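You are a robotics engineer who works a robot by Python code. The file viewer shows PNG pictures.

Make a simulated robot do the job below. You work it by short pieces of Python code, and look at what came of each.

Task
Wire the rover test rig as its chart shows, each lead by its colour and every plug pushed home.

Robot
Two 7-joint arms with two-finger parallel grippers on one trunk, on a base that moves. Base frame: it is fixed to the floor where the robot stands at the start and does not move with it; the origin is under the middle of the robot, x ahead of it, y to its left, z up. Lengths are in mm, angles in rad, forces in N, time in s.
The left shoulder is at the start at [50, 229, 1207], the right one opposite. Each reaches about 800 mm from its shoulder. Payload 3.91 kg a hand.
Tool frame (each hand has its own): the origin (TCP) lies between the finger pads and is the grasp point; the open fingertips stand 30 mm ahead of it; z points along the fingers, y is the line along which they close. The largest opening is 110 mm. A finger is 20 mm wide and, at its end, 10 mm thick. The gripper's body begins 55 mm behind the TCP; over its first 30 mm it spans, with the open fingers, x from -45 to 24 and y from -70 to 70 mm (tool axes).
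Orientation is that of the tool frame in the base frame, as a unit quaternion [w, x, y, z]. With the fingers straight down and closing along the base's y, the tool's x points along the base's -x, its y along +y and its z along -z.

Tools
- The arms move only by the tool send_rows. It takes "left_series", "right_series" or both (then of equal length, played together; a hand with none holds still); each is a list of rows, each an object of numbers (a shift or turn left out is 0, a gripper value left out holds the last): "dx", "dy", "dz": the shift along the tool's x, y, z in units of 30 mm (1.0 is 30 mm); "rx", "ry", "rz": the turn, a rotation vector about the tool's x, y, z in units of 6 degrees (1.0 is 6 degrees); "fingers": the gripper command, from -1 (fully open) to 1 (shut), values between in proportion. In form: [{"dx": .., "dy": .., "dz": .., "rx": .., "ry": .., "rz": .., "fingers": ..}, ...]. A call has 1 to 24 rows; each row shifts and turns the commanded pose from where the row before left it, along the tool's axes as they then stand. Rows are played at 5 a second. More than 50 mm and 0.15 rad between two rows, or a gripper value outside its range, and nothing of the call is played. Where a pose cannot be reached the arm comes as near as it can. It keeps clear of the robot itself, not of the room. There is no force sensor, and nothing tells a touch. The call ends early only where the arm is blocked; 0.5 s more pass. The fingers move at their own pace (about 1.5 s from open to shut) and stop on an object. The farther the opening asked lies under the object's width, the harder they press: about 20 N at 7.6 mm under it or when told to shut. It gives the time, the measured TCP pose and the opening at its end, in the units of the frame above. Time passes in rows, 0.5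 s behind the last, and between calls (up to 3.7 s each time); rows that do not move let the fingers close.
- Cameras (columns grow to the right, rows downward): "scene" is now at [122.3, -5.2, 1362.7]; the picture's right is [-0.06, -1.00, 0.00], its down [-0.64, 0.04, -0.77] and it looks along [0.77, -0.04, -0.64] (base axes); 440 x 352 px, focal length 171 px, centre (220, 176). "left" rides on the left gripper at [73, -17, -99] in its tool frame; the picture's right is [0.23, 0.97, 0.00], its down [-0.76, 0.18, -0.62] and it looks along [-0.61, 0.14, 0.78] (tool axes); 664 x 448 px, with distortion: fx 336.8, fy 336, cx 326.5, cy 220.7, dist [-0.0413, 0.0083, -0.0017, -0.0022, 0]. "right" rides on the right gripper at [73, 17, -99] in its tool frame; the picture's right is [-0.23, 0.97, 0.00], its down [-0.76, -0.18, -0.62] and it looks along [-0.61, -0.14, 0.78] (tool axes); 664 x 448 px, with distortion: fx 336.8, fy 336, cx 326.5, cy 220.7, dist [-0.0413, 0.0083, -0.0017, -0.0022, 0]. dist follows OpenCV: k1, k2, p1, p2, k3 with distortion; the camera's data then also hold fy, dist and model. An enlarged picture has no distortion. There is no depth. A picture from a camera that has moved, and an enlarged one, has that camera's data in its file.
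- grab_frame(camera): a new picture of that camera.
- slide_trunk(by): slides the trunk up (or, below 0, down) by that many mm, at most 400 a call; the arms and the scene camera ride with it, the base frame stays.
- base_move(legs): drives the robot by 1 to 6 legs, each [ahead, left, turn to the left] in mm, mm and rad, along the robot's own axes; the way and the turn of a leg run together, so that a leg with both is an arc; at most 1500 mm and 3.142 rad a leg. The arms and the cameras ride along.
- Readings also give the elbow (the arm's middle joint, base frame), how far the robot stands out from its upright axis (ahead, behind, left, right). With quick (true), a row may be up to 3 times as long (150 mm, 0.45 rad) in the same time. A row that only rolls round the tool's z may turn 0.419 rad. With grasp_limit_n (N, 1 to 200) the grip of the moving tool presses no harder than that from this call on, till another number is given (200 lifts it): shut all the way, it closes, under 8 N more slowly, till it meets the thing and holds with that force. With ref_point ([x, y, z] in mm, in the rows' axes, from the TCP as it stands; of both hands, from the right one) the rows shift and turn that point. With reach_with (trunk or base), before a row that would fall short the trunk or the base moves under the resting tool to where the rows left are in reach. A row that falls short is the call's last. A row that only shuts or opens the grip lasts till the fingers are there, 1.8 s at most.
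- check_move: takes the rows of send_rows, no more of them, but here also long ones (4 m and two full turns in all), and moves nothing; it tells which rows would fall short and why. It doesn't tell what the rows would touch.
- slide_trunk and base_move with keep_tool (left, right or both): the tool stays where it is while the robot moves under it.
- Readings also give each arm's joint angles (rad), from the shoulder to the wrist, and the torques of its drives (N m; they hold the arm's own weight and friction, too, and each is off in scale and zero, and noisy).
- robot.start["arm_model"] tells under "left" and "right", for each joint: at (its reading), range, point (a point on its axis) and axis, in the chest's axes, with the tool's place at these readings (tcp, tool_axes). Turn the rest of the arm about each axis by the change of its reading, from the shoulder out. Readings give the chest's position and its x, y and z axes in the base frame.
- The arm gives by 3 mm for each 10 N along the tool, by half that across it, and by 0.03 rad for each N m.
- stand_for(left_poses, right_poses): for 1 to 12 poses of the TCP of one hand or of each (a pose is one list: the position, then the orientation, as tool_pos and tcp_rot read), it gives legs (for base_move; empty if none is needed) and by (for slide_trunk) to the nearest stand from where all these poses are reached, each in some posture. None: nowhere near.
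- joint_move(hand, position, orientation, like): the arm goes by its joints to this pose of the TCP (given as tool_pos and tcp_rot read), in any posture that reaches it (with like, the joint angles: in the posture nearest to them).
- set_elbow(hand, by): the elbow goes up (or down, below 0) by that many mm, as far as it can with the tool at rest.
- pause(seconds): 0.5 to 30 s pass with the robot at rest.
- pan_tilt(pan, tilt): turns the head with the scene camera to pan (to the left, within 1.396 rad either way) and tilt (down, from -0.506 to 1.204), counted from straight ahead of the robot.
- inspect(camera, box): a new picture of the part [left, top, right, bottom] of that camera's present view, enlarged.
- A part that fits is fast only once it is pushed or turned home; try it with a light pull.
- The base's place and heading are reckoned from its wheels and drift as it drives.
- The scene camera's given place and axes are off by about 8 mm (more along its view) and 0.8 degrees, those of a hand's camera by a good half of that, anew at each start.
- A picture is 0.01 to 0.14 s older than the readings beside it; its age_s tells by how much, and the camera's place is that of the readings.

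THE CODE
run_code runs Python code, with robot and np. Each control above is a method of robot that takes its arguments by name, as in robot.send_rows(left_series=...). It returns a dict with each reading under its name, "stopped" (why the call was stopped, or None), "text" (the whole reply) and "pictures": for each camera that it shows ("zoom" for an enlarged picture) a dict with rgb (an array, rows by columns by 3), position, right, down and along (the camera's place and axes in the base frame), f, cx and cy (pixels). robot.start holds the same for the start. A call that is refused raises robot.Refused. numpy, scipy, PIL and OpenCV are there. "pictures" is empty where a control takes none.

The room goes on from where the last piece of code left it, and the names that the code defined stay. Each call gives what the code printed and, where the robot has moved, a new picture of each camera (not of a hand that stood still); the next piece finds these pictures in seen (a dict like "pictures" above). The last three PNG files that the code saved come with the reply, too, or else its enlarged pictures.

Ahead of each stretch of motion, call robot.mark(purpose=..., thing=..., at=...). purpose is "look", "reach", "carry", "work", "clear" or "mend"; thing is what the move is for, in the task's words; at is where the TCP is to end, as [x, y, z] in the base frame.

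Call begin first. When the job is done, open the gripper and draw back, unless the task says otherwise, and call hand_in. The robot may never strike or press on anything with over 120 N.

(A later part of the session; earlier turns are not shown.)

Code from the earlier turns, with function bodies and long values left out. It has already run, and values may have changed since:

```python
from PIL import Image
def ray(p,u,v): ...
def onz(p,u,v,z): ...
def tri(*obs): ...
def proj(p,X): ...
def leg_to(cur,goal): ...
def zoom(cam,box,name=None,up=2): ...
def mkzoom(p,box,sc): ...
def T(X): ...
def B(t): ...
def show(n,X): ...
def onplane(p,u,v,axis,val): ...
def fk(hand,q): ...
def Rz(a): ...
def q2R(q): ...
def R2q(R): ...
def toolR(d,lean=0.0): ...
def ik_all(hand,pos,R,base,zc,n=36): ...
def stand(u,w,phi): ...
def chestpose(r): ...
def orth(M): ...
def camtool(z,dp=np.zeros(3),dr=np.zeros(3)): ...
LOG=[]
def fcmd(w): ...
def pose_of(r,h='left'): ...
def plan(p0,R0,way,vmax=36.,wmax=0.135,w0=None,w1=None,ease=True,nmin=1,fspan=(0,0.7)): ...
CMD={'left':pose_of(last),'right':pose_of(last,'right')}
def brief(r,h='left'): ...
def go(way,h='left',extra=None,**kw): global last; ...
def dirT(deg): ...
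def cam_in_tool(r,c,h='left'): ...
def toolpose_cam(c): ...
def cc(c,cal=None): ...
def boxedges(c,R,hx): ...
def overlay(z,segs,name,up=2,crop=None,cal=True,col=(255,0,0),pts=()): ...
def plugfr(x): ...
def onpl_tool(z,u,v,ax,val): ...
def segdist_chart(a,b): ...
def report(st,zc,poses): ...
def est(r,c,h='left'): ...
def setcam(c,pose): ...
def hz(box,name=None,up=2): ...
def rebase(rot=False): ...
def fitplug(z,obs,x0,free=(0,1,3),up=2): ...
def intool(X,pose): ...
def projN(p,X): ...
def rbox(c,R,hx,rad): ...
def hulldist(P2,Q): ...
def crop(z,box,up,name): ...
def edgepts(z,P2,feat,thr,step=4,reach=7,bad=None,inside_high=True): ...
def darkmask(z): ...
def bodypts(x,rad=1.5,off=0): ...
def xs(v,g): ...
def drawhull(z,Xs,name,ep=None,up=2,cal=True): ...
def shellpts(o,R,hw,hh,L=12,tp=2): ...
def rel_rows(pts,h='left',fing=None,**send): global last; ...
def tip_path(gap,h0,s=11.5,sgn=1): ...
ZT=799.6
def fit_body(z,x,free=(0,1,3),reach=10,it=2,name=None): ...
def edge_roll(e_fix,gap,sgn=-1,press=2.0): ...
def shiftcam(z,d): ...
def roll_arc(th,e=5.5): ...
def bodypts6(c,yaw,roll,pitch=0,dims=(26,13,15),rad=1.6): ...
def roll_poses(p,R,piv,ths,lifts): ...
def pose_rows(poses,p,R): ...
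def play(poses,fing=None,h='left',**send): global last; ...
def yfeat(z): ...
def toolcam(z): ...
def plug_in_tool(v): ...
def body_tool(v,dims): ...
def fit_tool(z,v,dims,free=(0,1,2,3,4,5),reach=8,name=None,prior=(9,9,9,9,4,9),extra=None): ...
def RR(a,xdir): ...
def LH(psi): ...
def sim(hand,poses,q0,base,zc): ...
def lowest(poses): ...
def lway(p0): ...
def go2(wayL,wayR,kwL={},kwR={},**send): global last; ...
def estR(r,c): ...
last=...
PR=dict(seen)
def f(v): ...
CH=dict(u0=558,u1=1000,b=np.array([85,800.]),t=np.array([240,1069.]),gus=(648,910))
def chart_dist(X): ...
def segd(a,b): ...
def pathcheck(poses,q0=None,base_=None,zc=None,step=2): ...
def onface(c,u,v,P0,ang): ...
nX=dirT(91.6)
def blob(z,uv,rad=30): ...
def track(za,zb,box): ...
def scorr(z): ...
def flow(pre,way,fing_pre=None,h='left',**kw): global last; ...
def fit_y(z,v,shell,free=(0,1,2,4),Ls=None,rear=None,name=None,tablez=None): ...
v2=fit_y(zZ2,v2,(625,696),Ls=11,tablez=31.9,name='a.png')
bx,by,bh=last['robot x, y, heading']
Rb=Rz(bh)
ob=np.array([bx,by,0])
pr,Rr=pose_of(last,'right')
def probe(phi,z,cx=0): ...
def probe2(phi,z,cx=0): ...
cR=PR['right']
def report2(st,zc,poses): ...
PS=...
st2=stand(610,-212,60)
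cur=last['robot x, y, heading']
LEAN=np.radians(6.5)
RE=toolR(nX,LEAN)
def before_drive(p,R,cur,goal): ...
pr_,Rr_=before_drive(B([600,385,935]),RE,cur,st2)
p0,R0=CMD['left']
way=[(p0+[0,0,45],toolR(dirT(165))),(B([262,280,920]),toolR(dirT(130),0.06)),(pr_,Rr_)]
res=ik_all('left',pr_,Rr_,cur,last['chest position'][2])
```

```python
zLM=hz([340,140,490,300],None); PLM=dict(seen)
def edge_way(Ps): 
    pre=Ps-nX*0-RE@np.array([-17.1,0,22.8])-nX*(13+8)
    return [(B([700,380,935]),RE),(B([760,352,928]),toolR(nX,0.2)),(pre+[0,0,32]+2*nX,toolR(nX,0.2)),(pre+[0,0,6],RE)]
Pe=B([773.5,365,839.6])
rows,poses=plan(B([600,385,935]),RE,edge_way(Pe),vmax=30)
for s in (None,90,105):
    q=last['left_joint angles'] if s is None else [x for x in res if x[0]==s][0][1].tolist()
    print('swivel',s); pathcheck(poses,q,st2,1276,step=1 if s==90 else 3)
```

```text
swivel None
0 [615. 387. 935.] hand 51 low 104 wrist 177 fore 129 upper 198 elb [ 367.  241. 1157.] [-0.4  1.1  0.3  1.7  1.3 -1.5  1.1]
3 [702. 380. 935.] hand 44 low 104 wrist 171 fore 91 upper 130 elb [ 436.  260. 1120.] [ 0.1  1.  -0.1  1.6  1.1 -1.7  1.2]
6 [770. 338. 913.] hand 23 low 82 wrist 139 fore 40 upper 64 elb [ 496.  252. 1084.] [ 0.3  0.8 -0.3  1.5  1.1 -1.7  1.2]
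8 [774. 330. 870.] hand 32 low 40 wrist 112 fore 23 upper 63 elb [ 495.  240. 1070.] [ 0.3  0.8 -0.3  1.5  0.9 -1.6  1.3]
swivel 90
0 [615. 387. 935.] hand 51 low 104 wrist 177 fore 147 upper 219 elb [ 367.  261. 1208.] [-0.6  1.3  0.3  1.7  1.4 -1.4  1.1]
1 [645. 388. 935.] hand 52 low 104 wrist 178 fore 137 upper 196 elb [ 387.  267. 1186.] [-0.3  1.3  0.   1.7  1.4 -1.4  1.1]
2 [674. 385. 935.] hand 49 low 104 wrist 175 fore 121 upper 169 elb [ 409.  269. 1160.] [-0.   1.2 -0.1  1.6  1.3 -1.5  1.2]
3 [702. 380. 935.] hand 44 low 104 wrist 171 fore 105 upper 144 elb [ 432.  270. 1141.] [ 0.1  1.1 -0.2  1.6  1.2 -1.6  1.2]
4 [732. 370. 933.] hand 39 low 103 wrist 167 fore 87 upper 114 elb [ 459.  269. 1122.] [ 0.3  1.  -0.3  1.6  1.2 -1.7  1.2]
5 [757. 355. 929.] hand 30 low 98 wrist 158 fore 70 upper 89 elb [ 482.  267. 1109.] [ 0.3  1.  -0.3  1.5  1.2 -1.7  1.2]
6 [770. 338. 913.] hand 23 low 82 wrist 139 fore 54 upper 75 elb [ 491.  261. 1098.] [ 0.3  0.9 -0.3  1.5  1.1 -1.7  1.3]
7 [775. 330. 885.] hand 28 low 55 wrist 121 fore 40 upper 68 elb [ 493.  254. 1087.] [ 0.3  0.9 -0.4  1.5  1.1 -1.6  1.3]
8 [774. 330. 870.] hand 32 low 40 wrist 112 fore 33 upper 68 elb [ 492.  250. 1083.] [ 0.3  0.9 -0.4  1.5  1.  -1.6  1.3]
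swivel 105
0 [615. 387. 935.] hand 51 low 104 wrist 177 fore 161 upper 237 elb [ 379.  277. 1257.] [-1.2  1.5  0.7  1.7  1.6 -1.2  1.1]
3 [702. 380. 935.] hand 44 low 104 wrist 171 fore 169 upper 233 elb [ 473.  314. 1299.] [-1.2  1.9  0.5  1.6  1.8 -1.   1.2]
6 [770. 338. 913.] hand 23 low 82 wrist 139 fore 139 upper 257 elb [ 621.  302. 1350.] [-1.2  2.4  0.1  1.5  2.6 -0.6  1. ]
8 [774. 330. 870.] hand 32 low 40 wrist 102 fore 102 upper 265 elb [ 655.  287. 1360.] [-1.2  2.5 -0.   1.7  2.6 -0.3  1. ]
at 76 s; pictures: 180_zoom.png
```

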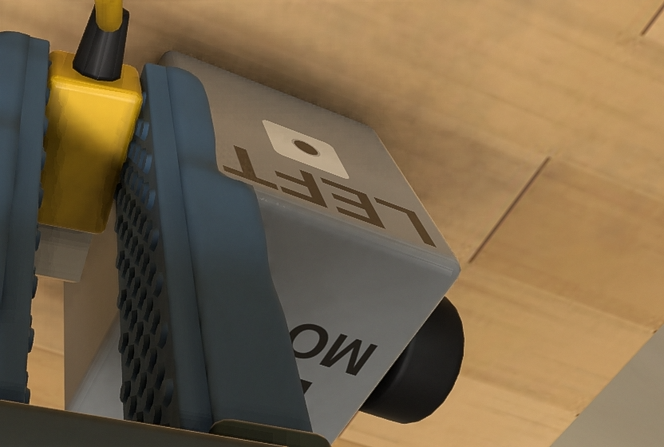

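```python
leg=leg_to(cur,st2); print(leg)
r=robot.base_move(legs=[leg]); last=r; LOG.append(r); print(r['text']); print(T(r['robot x, y, heading'][:2]+[0]))
rebase(rot=True); CMD['right']=pose_of(r,'right'); brief(r)
za=hz([0,0,664,448],None,1); PA2=dict(seen)
```

```text
[252.0655761320516, -122.52649712504027, -0.14856048976068043]
time: 79.3
left_tool_pos: [738.7, -67.8, 935.3]
left_tcp_rot: [-0.044, -0.65, 0.758, -0.036]
left_gripper_width: 14.1
left_joint angles: [-0.527, 1.117, 0.422, 1.719, 1.26, -1.548, 1.031]
left_joint torques: [3.61, 10.43, 4.6, 3.36, 0.17, 0.01, -0.11]
left_elbow: [472.3, -176.4, 1158.1]
right_tool_pos: [976.6, -589.9, 1086.5]
right_tcp_rot: [0.001, 0.123, 0.992, 0.001]
right_gripper_width: 24.0
right_joint angles: [1.445, 0.452, -1.449, 2.089, -1.639, 1.684, -0.93]
right_joint torques: [9.23, -0.63, 3.63, -0.62, 0.0, 0.03, -0.08]
right_elbow: [1071.6, -872.9, 1241.4]
trunk travel left (down, up): [-497.0, 6.0]
robot x, y, heading: [641.2, -655.8, 0.336]
stands out: [395.0, 295.0, 590.0, 404.0]
chest position: [640.6, -657.7, 1275.8]
chest axes: [[0.9435, 0.3312, 0.0], [-0.3312, 0.9435, 0.0], [0.0, 0.0, 1.0]]
head pan, tilt: [0.049, 0.649]
stopped in leg 1: the robot was blocked (the scanner: something stands in the base's way); the commanded pose is now the measured one
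[ 364.59919368 -244.49930055    0.        ]
t 79.3 stopped stopped in leg 1: the robot was blocked (the scanner: something stands in the base's way); the commanded pose is now the measured one | tcp T [275.6 344.9 935.3] cmd [276.  344.6 934.6] rot err [ 0.     0.    -0.001] w 14.1
  q [-0.527, 1.117, 0.422, 1.719, 1.26, -1.548, 1.031] tq [3.61, 10.43, 4.6, 3.36, 0.17, 0.01, -0.11] elbow [  56.  159. 1158.] chest z 1275.8
at 79 s; pictures: scene, right, left, 183_zoom.png
```

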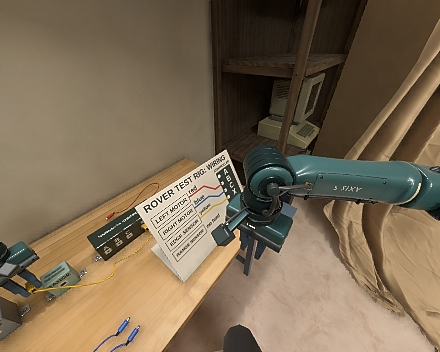

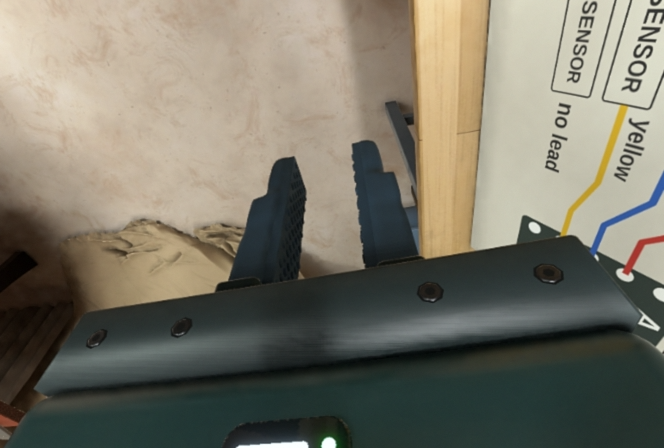

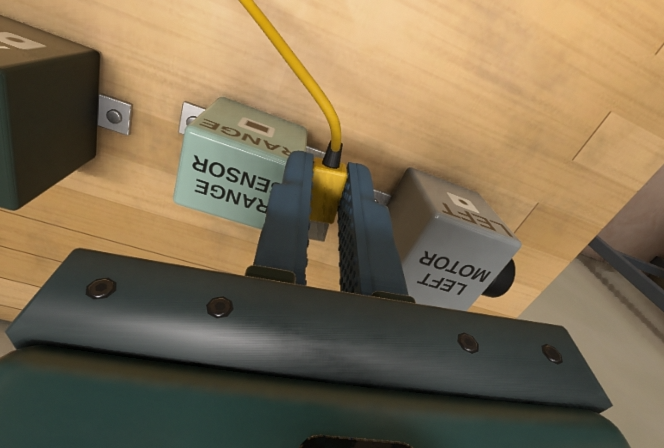

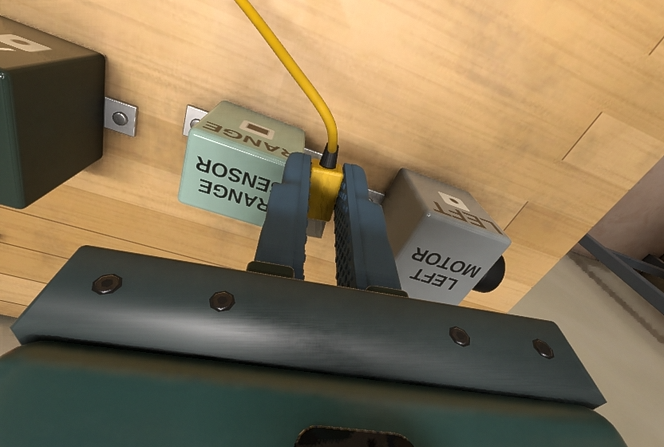

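```python
for uv in [(411,10),(415,150),(419,250)]: show('edge',onz(PA2['right'],*uv,ZT-15))
show('leg',onz(PA2['right'],391,103,0))
robot.mark(purpose='look',thing='what blocks the base',at=last['left_tool_pos'])
r=robot.pan_tilt(pan=0.6,tilt=1.2); last=r
g=robot.grab_frame(camera='scene')['pictures']['scene']; Image.fromarray(g['rgb']).resize((1320,1056),Image.LANCZOS).save('a.png'); print(T(g['position']).round())
```

```text
edge [609.  11. 785.]
edge [770.  16. 785.]
edge [953.  26. 785.]
leg [995.  98.   0.]
[ 407. -172. 1394.]
at 81 s; pictures: scene, a.png
```

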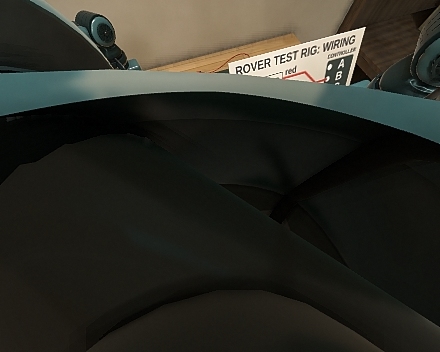

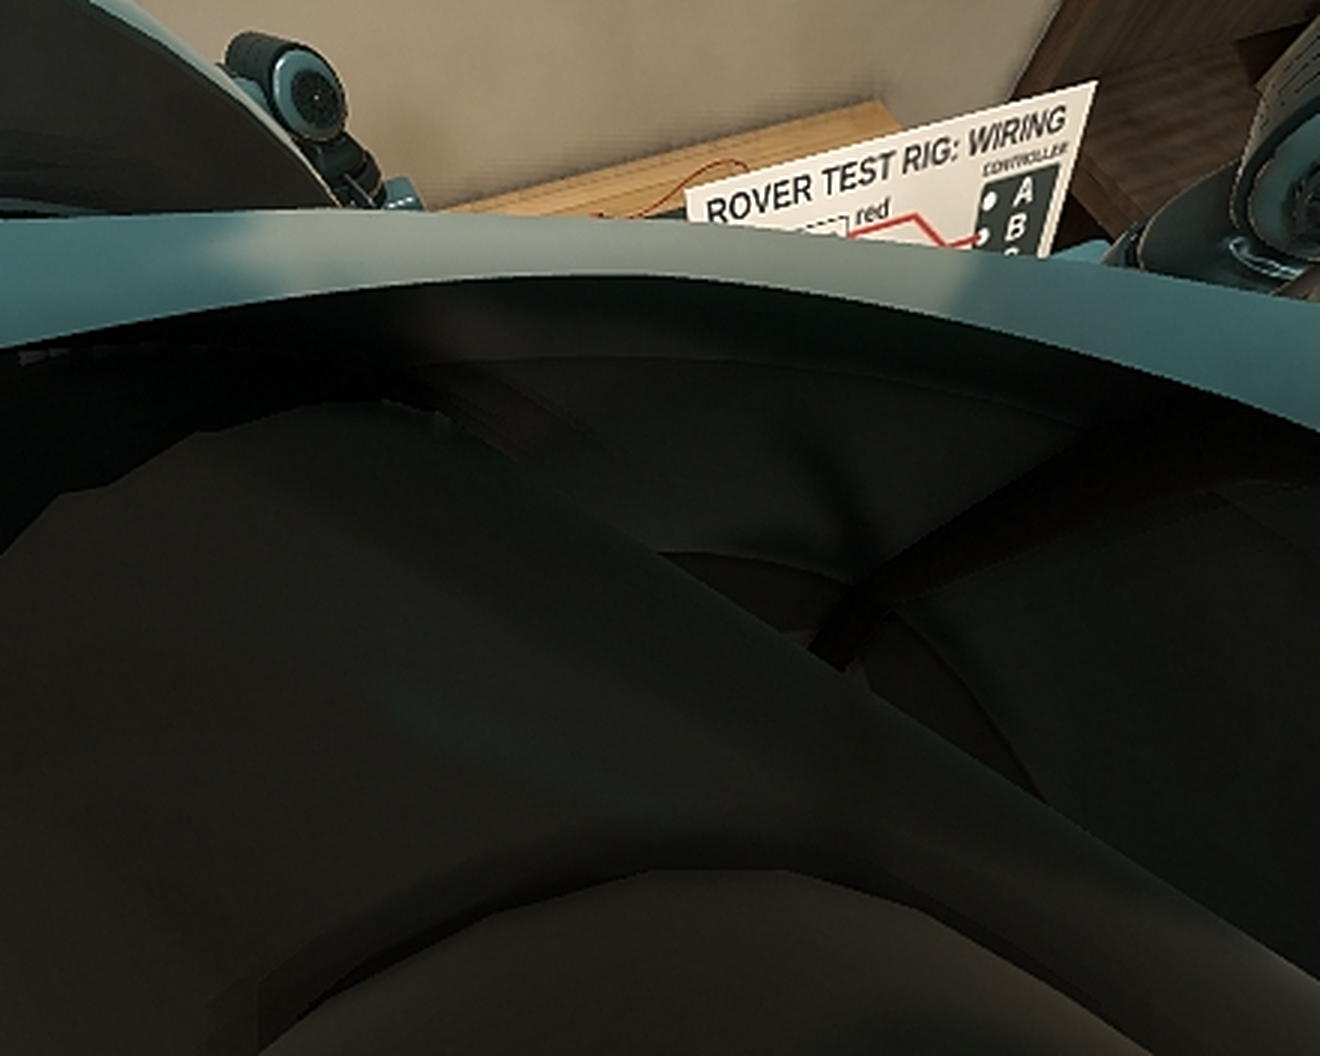

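```python
def report3(st,zc,poses):
    b=stand(*st); Rb=Rz(b[2]); sh=Rb@np.array([50,229,0])+[b[0],b[1],zc]; print('stand',st,zc,'shoulder',T(sh).round())
    for nm,pos,R in poses:
        res=ik_all('left',B(pos),R,b,zc)
        print('  ',nm,[(s[0],round(min(segd(s[2],s[3]),999)),round(segd(sh,s[2]))) for s in res if s[0]>=60 and s[0]<=135], res[len(res)//2][1].round(1) if res else None)
report3((665,-252,53),1276,PS[:2]); report3((620,-252,68),1276,PS[:2]); report3((560,-255,53),1200,PS[3:4]+PS[5:]); report3((500,-255,53),1150,PS[2:4]+PS[5:])
```

```text
stand (665, -252, 53) 1276 shoulder [ 567.  -39. 1276.]
   edge [(60, 5, 59), (75, 37, 71), (90, 68, 101), (105, 87, 137), (120, 97, 173), (135, 101, 204)] [ 0.6  0.9 -0.8  1.4  1.2 -1.4  1.2]
   RM [(60, 26, 57), (75, 44, 72), (90, 59, 95), (105, 69, 121), (120, 74, 145), (135, 76, 166)] [ 1.   0.5 -1.2  0.9  1.2 -1.3  1.2]
stand (620, -252, 68) 1276 shoulder [ 581.  -21. 1276.]
   edge [(60, 3, 57), (75, 39, 72), (90, 74, 105), (105, 94, 143), (120, 102, 179), (135, 105, 206)] [ 0.   1.  -0.2  1.5  1.2 -1.4  1.2]
   RM [(60, 25, 37), (75, 50, 63), (90, 69, 96), (105, 79, 128), (120, 84, 157), (135, 85, 181)] [ 0.8  0.8 -1.   1.   1.1 -1.3  1.3]
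stand (560, -255, 53) 1200 shoulder [ 462.  -42. 1200.]
   LM [(60, 375, 319), (75, 386, 323)] [-0.6  0.6  1.3  1.4  0.8 -1.8 -0.2]
   red [] None
stand (500, -255, 53) 1150 shoulder [ 402.  -42. 1150.]
   C [(60, 92, 262), (75, 92, 274), (90, 92, 279), (105, 92, 279)] [ 0.1  1.2 -0.2  1.8  1.2 -1.6  1.3]
   LM [(60, 397, 325), (75, 399, 325)] [-0.9  0.7  1.3  1.7  1.  -1.8  0.2]
   red [] None
at 81 s; pictures: none, as the robot has not moved
```

```python
cur=last['robot x, y, heading']; mid=stand(450,-258,52.8); st2=stand(640,-252,62)
pr_,Rr_=before_drive(B([650,392,935]),RE,cur,st2); print(T(pr_).round())
robot.mark(purpose='carry',thing='yellow plug to the edge sensor',at=B([773,340,862]).round().tolist())
r=flow([],[(pr_,Rr_)],vmax=25)
r=robot.pan_tilt(pan=0.8,tilt=0.6)
r=robot.base_move(legs=[leg_to(cur,mid),leg_to(mid,st2)]); last=r; LOG.append(r); print(r['stopped'],T(r['robot x, y, heading'][:2]+[0]),72-np.degrees(r['robot x, y, heading'][2]))
rebase(rot=True); CMD['right']=pose_of(r,'right'); brief(r)
```

```text
[271. 393. 935.]
t 81.7 stopped None | tcp T [272.  395.5 937.7] cmd [270.9 392.7 935. ] rot err [ 0.004 -0.    -0.001] w 14.0
  q [-0.323, 1.196, 0.248, 1.497, 1.312, -1.518, 0.941] tq [4.67, 11.79, 4.63, 3.05, 0.08, 0.05, -0.05] elbow [  77.  185. 1169.] chest z 1275.8
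None [ 634.01478112 -251.06673879    0.        ] 61.40028079007977
t 85.7 stopped None | tcp T [640.9 396.2 937. ] cmd [641.2 395.8 936.5] rot err [ 0.001 -0.     0.001] w 14.0
  q [-0.328, 1.194, 0.251, 1.499, 1.311, -1.518, 0.941] tq [4.92, 12.5, 4.23, 3.08, 0.13, -0.09, -0.04] elbow [ 415.  221. 1166.] chest z 1276.5
at 86 s; pictures: scene, right, left
```

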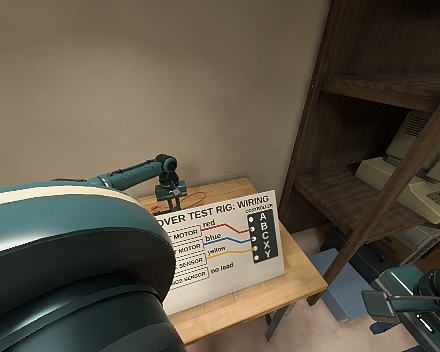

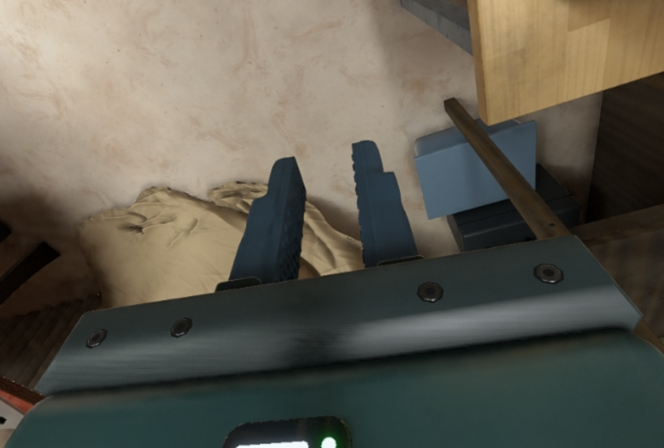

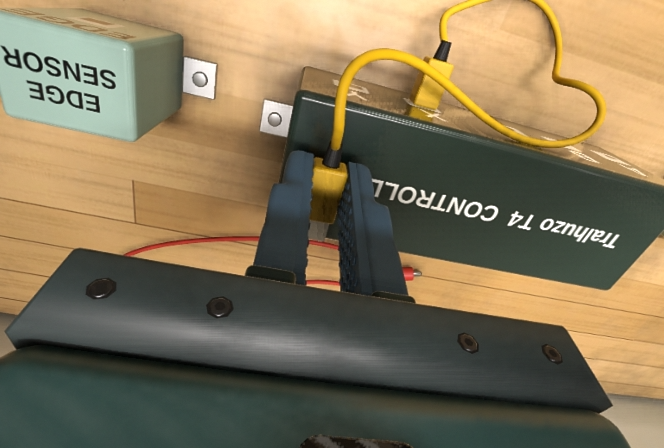

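```python
zb1=hz([0,0,330,222],'a.png'); zb2=hz([380,0,664,200],'b.png')
cL=cc(setcam(seen['left'],toolpose_cam(zb1)))
show('ctrl fr',onz(cL,305,67,ZT)); show('edge fl',onz(cL,181,33,ZT)); show('screw',onz(cL,200,78,ZT+5)); show('ctrl top fr',onz(cL,296,92,ZT+80)); show('ctrl top fl',onz(cL,660,187,ZT+80)); show('red tip',onz(cL,423,273,ZT+7))
zs3=zoom('scene',[145,140,290,256],'c.png',2)
```

```text
ctrl fr [661. 365. 800.]
edge fl [743. 366. 800.]
screw [728. 389. 805.]
ctrl top fr [663. 366. 880.]
ctrl top fl [446. 359. 880.]
red tip [511. 509. 807.]
at 86 s; pictures: a.png, b.png, c.png
```

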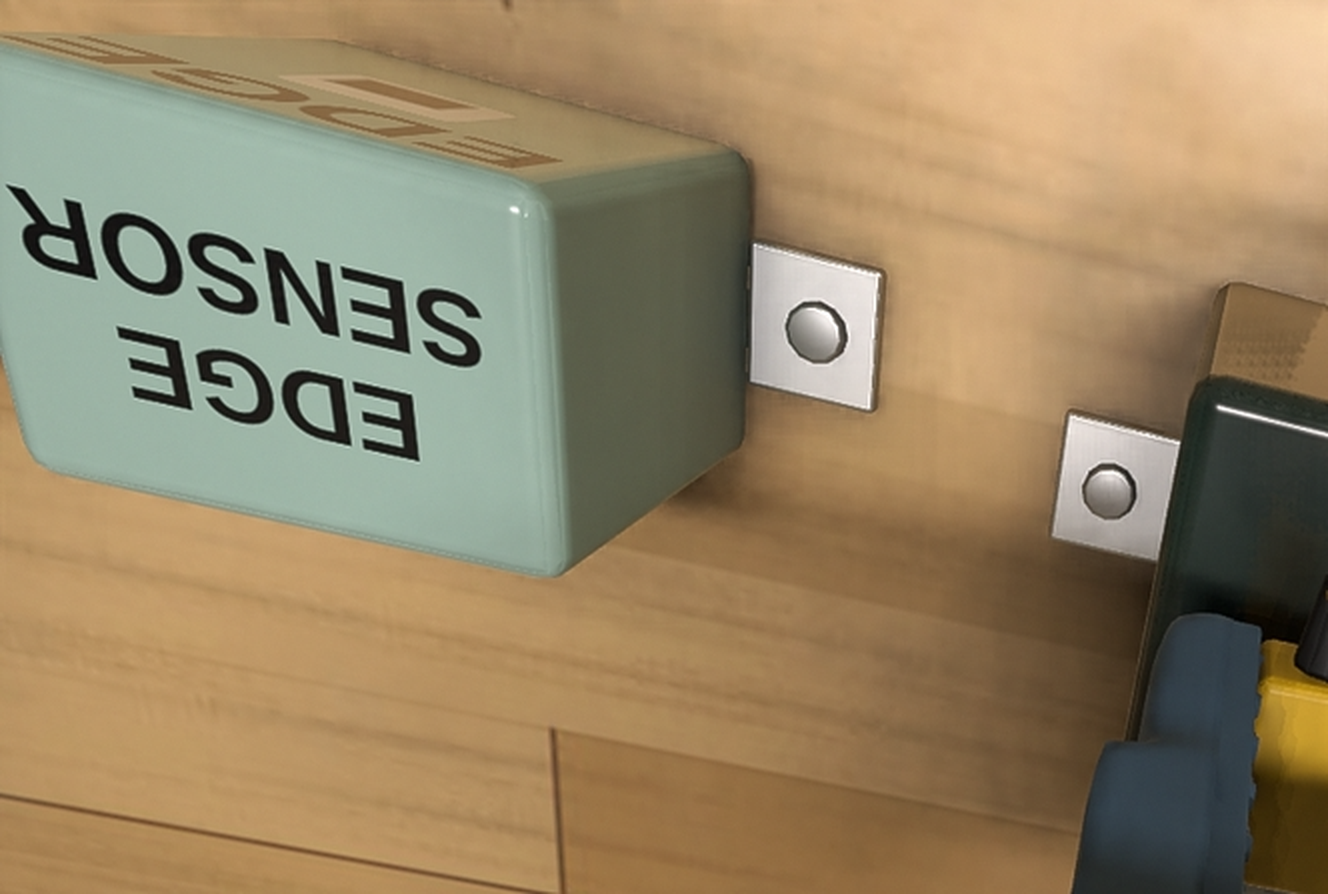

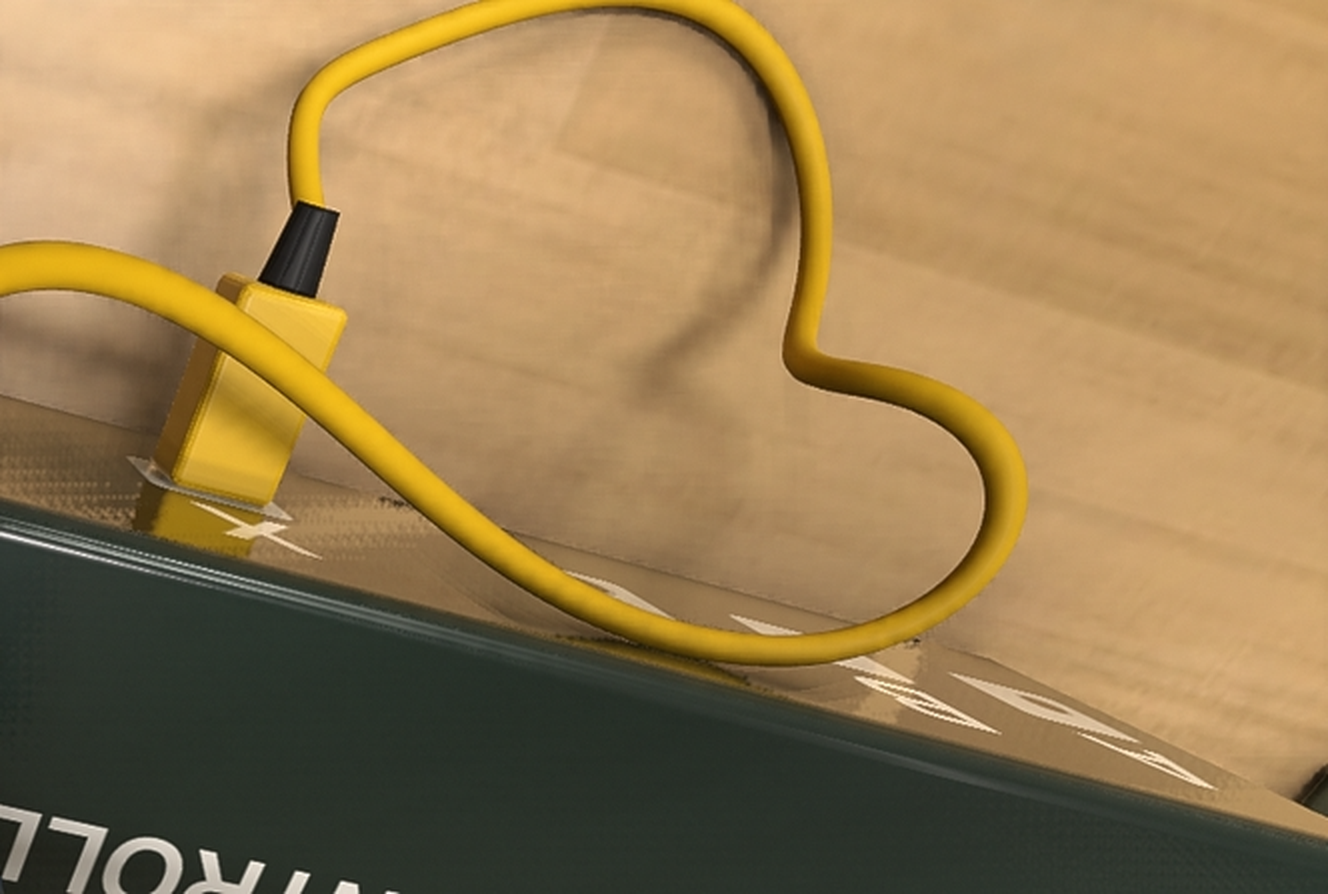

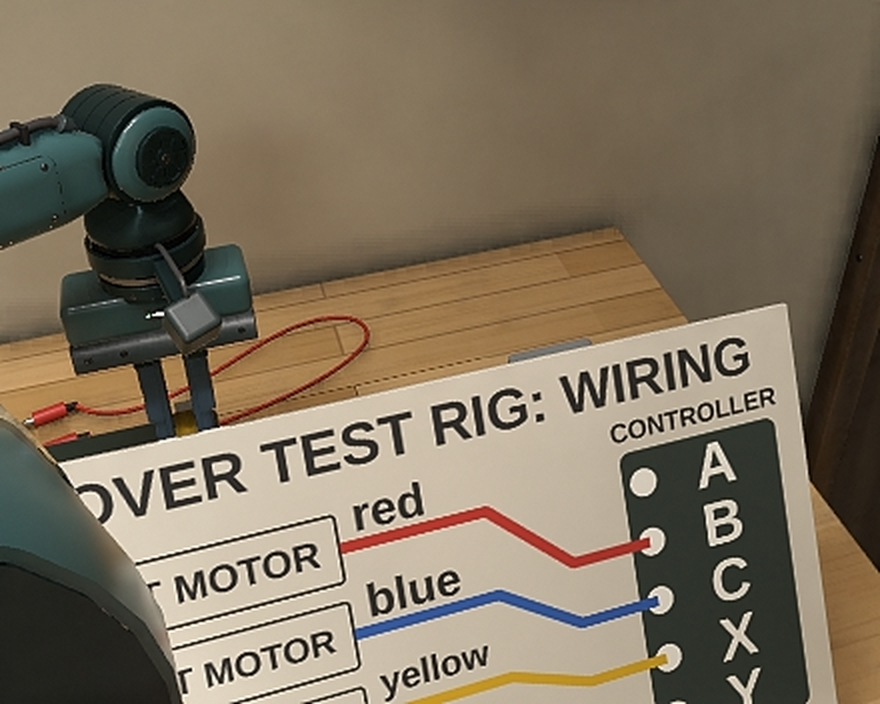

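```python
print(T(onface(cc(zb1),397/2,96/2,B([743,365.0,0]),1.6)).round(1),T(onz(cc(zb1),397/2,96/2,839.6)).round(1))
print(np.array([T(onface(cc(zb1),u/2,v/2,B([743,365.0,0]),1.6)) for u,v in [(316,79),(372,79),(478,108),(428,110)]]).round(1))
Pe=B([773.5,365.5,839.6]); base=last['robot x, y, heading']
w1=B([722,384,935])
rows,poses=plan(*CMD['left'],[(w1,RE)],vmax=30); pathcheck(poses,step=1)
res=ik_all('left',w1,RE,base,1276.5); print([(s[0],round(s[2][2])) for s in res])
rows,poses=plan(w1,RE,edge_way(Pe)[1:],vmax=26)
for s in (105,120):
    print('swivel',s); pathcheck(poses,[x for x in res if x[0]==s][0][1].tolist(),step=1)
```

```text
[772.5 365.8 842.2] [773.9 366.3 839.6]
[[780.6 366.  845.4]
 [780.1 366.  833.9]
 [766.  365.6 834.8]
 [766.4 365.7 846.7]]
0 [655. 394. 936.] hand 58 low 106 wrist 184 fore 108 upper 164 elb [ 424.  225. 1163.] [-0.2  1.2  0.2  1.5  1.3 -1.5  1. ]
1 [682. 390. 936.] hand 54 low 105 wrist 180 fore 95 upper 142 elb [ 443.  229. 1151.] [-0.1  1.2  0.   1.5  1.3 -1.6  1. ]
2 [709. 386. 935.] hand 50 low 105 wrist 176 fore 81 upper 116 elb [ 464.  232. 1138.] [ 0.1  1.1 -0.1  1.5  1.2 -1.6  1. ]
3 [722. 384. 935.] hand 48 low 104 wrist 174 fore 74 upper 104 elb [ 475.  233. 1132.] [ 0.2  1.1 -0.1  1.5  1.2 -1.6  1. ]
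[(30, 1044), (45, 1072), (60, 1109), (75, 1152), (90, 1198), (105, 1244), (120, 1287)]
swivel 105
0 [733. 376. 935.] hand 42 low 104 wrist 170 fore 149 upper 186 elb [ 488.  272. 1241.] [ 1.1  1.4 -1.5  1.5  1.7 -1.2  1.1]
1 [751. 361. 931.] hand 33 low 100 wrist 161 fore 143 upper 178 elb [ 500.  274. 1235.] [ 1.1  1.3 -1.5  1.4  1.7 -1.2  1.2]
2 [764. 347. 925.] hand 25 low 94 wrist 151 fore 135 upper 171 elb [ 510.  275. 1230.] [ 1.1  1.3 -1.5  1.4  1.7 -1.2  1.2]
3 [773. 334. 905.] hand 24 low 74 wrist 134 fore 119 upper 161 elb [ 519.  276. 1222.] [ 1.1  1.3 -1.5  1.4  1.7 -1.2  1.2]
4 [775. 331. 882.] hand 29 low 52 wrist 119 fore 104 upper 153 elb [ 524.  275. 1215.] [ 1.   1.2 -1.5  1.4  1.6 -1.1  1.3]
5 [774. 330. 870.] hand 32 low 40 wrist 112 fore 95 upper 150 elb [ 526.  275. 1211.] [ 1.   1.2 -1.6  1.5  1.6 -1.1  1.3]
swivel 120
0 [733. 376. 935.] hand 42 low 104 wrist 170 fore 162 upper 221 elb [ 513.  279. 1288.] [ 1.8  1.3 -2.5  1.5  1.9 -1.   1.1]
1 [751. 361. 931.] hand 33 low 100 wrist 161 fore 156 upper 219 elb [ 529.  282. 1289.] [ 1.8  1.2 -2.4  1.4  1.9 -1.   1.1]
2 [764. 347. 925.] hand 25 low 94 wrist 151 fore 146 upper 217 elb [ 542.  283. 1287.] [ 1.8  1.2 -2.4  1.4  2.  -1.   1.1]
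3 [773. 334. 905.] hand 24 low 74 wrist 134 fore 129 upper 212 elb [ 557.  284. 1282.] [ 1.7  1.2 -2.4  1.4  2.  -0.9  1.1]
4 [775. 331. 882.] hand 29 low 52 wrist 119 fore 113 upper 207 elb [ 568.  285. 1276.] [ 1.7  1.1 -2.4  1.5  1.9 -0.8  1.2]
5 [774. 330. 870.] hand 32 low 40 wrist 112 fore 104 upper 205 elb [ 574.  285. 1273.] [ 1.7  1.1 -2.5  1.5  1.9 -0.8  1.3]
at 86 s; pictures: none, as the robot has not moved
```

```python
r=flow([],[(w1,RE)],vmax=32)
r=robot.set_elbow(hand='left',by=float(1245-r['left_elbow'][2])); last=r; LOG.append(r); rebase(rot=True); brief(r)
zc1=hz([120,20,330,160]); rc1=last
rows,poses=plan(*CMD['left'],edge_way(Pe)[1:],vmax=26); pathcheck(poses,step=2)
if r['left_elbow'][2]>1215:
    r=flow([],edge_way(Pe)[1:],vmax=26)
    zc2=hz([270,150,380,270],'a.png'); zc3=hz([130,110,520,330],'b.png'); rc2=last
    Image.fromarray(zc1['rgb']).resize((1328,894)).save('c.png')
```

```text
t 87.0 stopped None | tcp T [723.4 385.8 935. ] cmd [722. 384. 935.] rot err [ 0.003 -0.001  0.005] w 14.0
  q [0.155, 1.103, -0.134, 1.45, 1.203, -1.607, 1.061] tq [7.34, 11.04, 4.07, 3.5, 0.06, 0.02, -0.16] elbow [ 477.  235. 1140.] chest z 1276.5
t 89.1 stopped None | tcp T [723.3 385.7 934.9] cmd [723.1 385.3 935.2] rot err [ 0. -0. -0.] w 14.0
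  q [1.005, 1.4, -1.4, 1.45, 1.63, -1.222, 1.121] tq [7.32, 6.85, 4.54, 1.4, 0.12, 0.04, -0.12] elbow [ 481.  268. 1243.] chest z 1276.2
0 [734. 377. 935.] hand 43 low 104 wrist 170 fore 147 upper 183 elb [ 487.  271. 1236.] [ 1.   1.4 -1.4  1.5  1.6 -1.2  1.1]
2 [764. 347. 925.] hand 25 low 94 wrist 151 fore 133 upper 166 elb [ 507.  274. 1224.] [ 1.   1.3 -1.4  1.4  1.7 -1.3  1.2]
4 [775. 331. 882.] hand 29 low 52 wrist 119 fore 102 upper 148 elb [ 521.  273. 1208.] [ 1.   1.2 -1.4  1.5  1.6 -1.1  1.3]
5 [774. 330. 870.] hand 32 low 40 wrist 112 fore 93 upper 144 elb [ 523.  273. 1204.] [ 0.9  1.2 -1.5  1.5  1.5 -1.1  1.3]
t 90.8 stopped None | tcp T [773.6 329.4 869.6] cmd [774.5 330.1 870.2] rot err [-0.004 -0.002 -0.005] w 14.0
  q [0.913, 1.225, -1.421, 1.461, 1.522, -1.105, 1.306] tq [8.99, 6.24, 3.91, 2.17, 0.1, 0.01, -0.01] elbow [ 518.  274. 1204.] chest z 1276.2
at 91 s; pictures: scene, left, a.png, b.png, c.png
```

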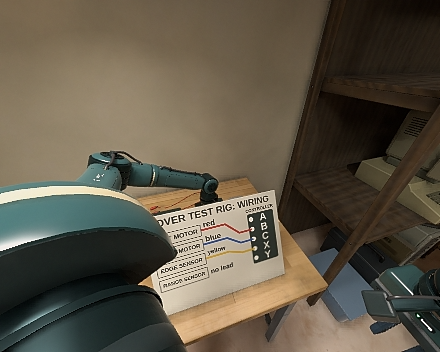

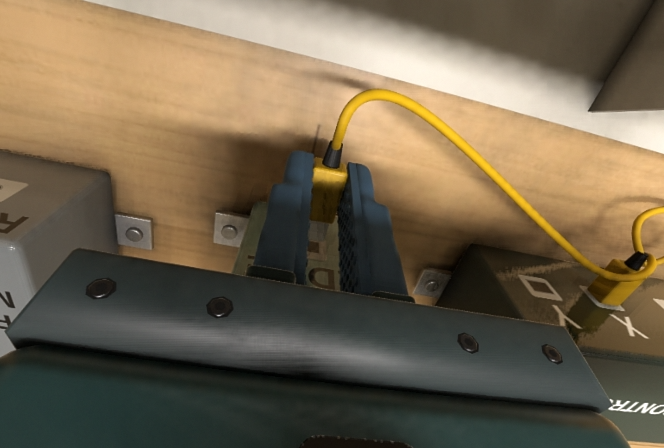

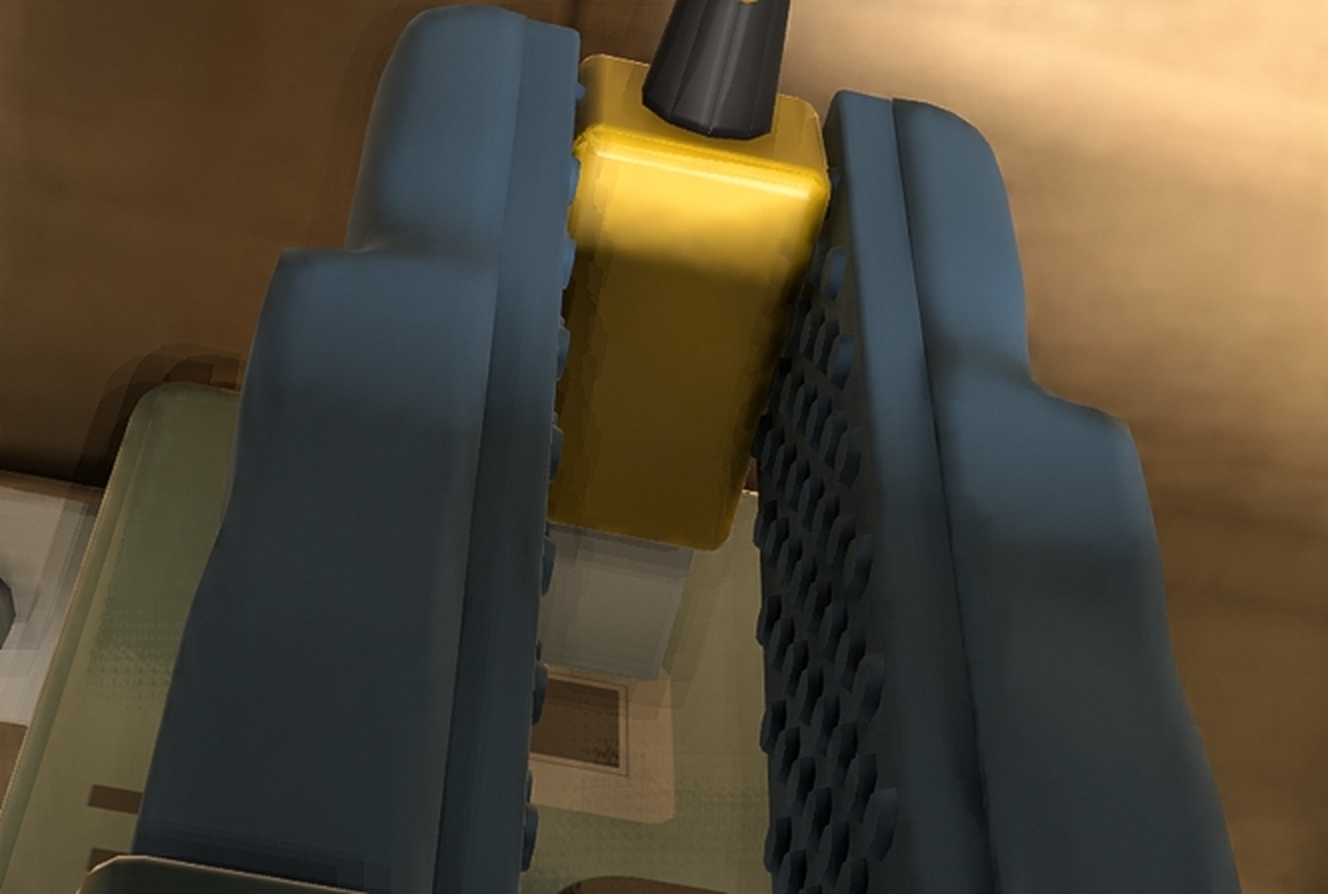

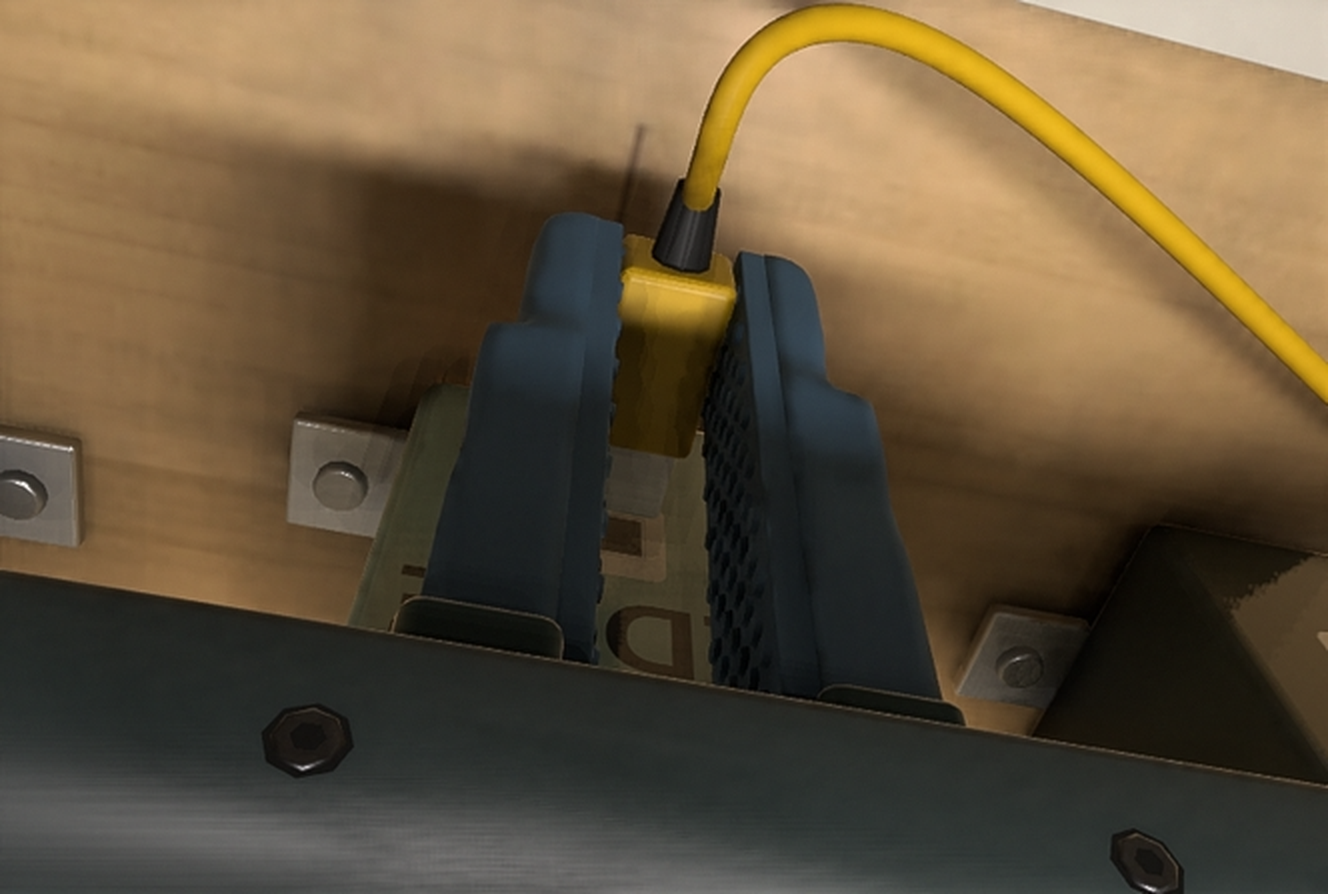

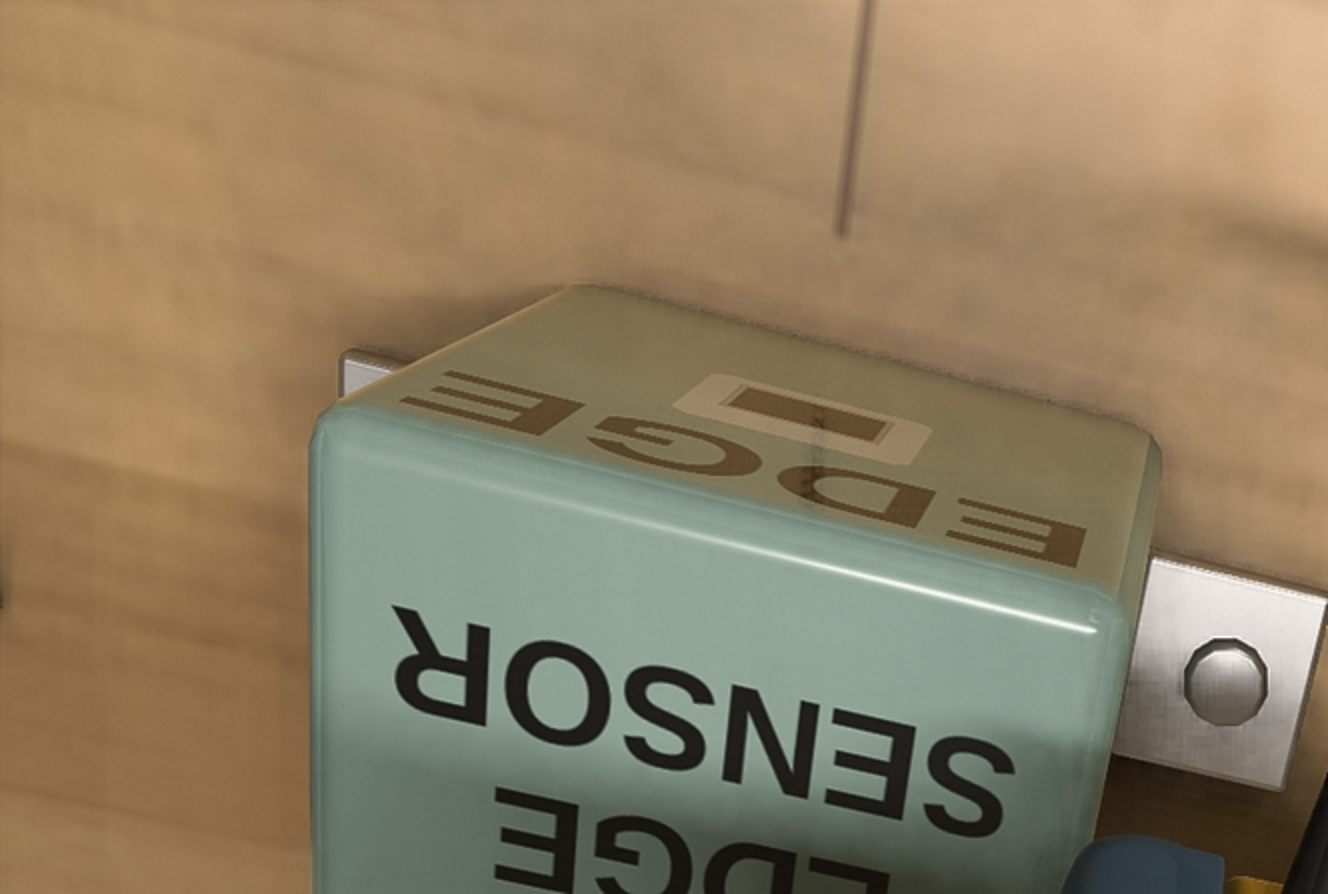

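```python
pose2=toolpose_cam(zc2); print(T(pose2[0]).round(1))
Q=[]
for a,b in (((888,420),(617,686)),((875,443),(619,767))):
    X,e=tri((cc(zc1),a[0]/2,a[1]/2),(cc(zc2),b[0]/2,b[1]/2)); Q.append(X); print(T(X).round(1),e,intool(X,pose2).round(2))
print('by height',[T(onz(cc(zc2),u/2,v/2,839.6+dz)).round(1) for u,v,dz in ((617,686,-4.6),(619,767,4.6))])
print('width',T(onz(cc(zc1),742/2,386/2,835))-T(onz(cc(zc1),888/2,420/2,835)))
e1=T(onz(cc(zc1),590/2,286/2,ZT)); e3=T(onz(cc(zc1),1140/2,424/2,ZT)); print('face',np.degrees(np.arctan2(e1[1]-e3[1],e1[0]-e3[0])),e1,e3)
v2b=fit_y(zc2,v2,(655,681),Ls=11)
print('n in tool',(pose2[1].T@nX).round(3))
```

```text
[774.2 329.3 869.9]
[767.1 366.1 833.9] [0.3, 0.3] [-40.97   6.2   31.4 ]
[766.9 366.4 843. ] [0.2, 0.2] [-40.21   6.38  22.32]
by height [array([767.5, 365.6, 835. ]), array([767.3, 365.7, 844.2])]
width [13.62662504  0.63344695  0.        ]
face 1.9103528105289467 [803.51780572 368.46050297 799.6       ] [743.85488446 366.47048757 799.6       ]
[-17.69   0.04  23.28   0.    -9.06   0.  ] Ls 11.02 axis [-0.988  0.    -0.158] tip [-29.54   0.04  21.39] lowest 33.5 cost 28.7
n in tool [-0.993  0.003 -0.117]
at 91 s; pictures: none, as the robot has not moved
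```

```python
p2_,R2_=pose2
S_=(Q[0]+Q[1])/2+6.65*dirT(1.7); S_[2]=839.3; S_=S_-0.3*nX
tip=p2_+R2_@[-29.2,0.0,21.3]
d=S_-tip; print('tip to socket',T(S_).round(1),T(tip).round(1),d@nX)
lat=d-(d@nX)*nX; gap=d@nX
pc,Rc=CMD['left']
robot.mark(purpose='work',thing='yellow plug: push home in the edge sensor',at=(pc+lat+(gap+12)*nX).round().tolist())
r=play([(pc+lat*0.8+1*nX,Rc),(pc+lat+(gap-4)*nX,Rc),(pc+lat+(gap-1.5)*nX,Rc),(pc+lat+(gap+1.5)*nX,Rc),(pc+lat+(gap+4.5)*nX,Rc)])
zd1=hz([270,150,380,270],'a.png'); print(T(toolpose_cam(zd1)[0]).round(1),'plug',track(zc2,zd1,(290,20,415,110)))
```

```text
tip to socket [773.7 366.2 839.3] [773.5 355.8 845.3] 10.394489819630076
t 92.3 stopped None | tcp T [773.6 342.8 865.2] cmd [774.5 345.  864.2] rot err [-0.006  0.002 -0.002] w 14.0
  q [0.908, 1.199, -1.414, 1.386, 1.545, -1.11, 1.246] tq [9.95, 7.32, 5.01, 0.98, -0.25, 0.46, -0.13] elbow [ 531.  273. 1198.] chest z 1276.2
[774.1 342.  864.7] plug (0, 0, 0.99)
at 92 s; pictures: scene, left, a.png
```

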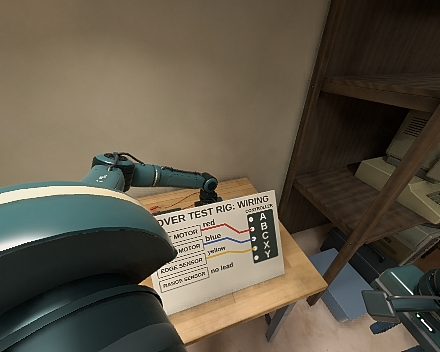

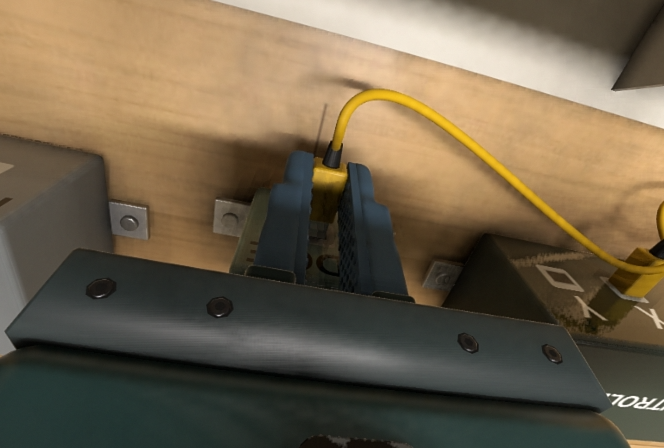

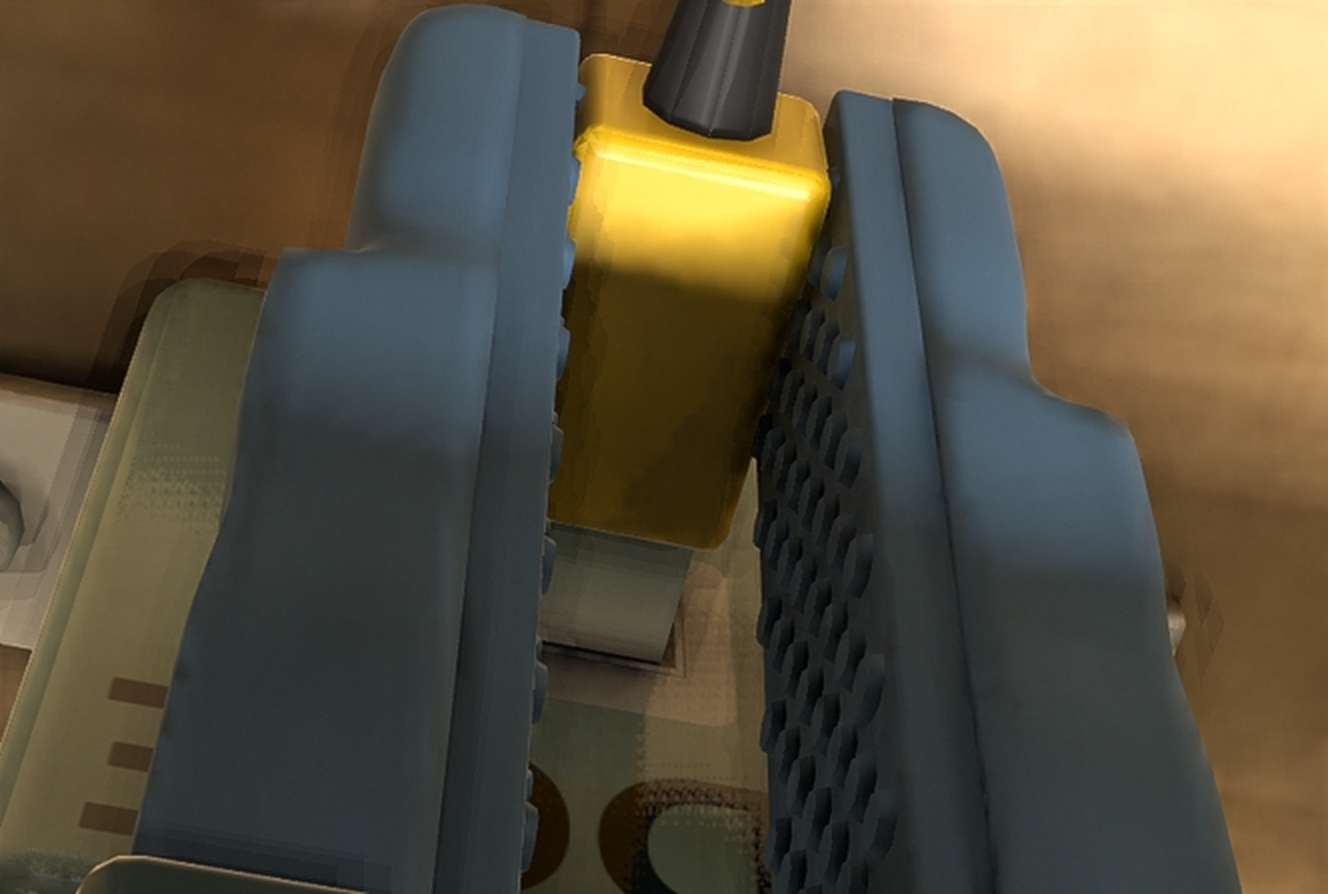

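```python
def push(ds,n=None,dz=None):
    pc,Rc=CMD['left']; n=nX if n is None else n
    return play([(pc+d*n+[0,0,0 if dz is None else dz[i]],Rc) for i,d in enumerate(ds)])
r=push([3,6,9,12,14.5,16])
zd2=hz([270,150,380,270],'a.png'); print(T(toolpose_cam(zd2)[0]).round(1),'plug',track(zc2,zd2,(290,20,415,110)))
```

```text
t 93.6 stopped None | tcp T [773.7 352.6 863.9] cmd [774.  361.  864.2] rot err [-0.017  0.009 -0.007] w 14.0
  q [0.909, 1.182, -1.401, 1.321, 1.574, -1.129, 1.187] tq [11.14, 10.11, 6.04, -2.55, -1.82, 1.67, -0.27] elbow [ 532.  271. 1196.] chest z 1276.9
[774.3 352.8 864.3] plug (0, 0, 0.99)
at 94 s; pictures: scene, left, a.png
```

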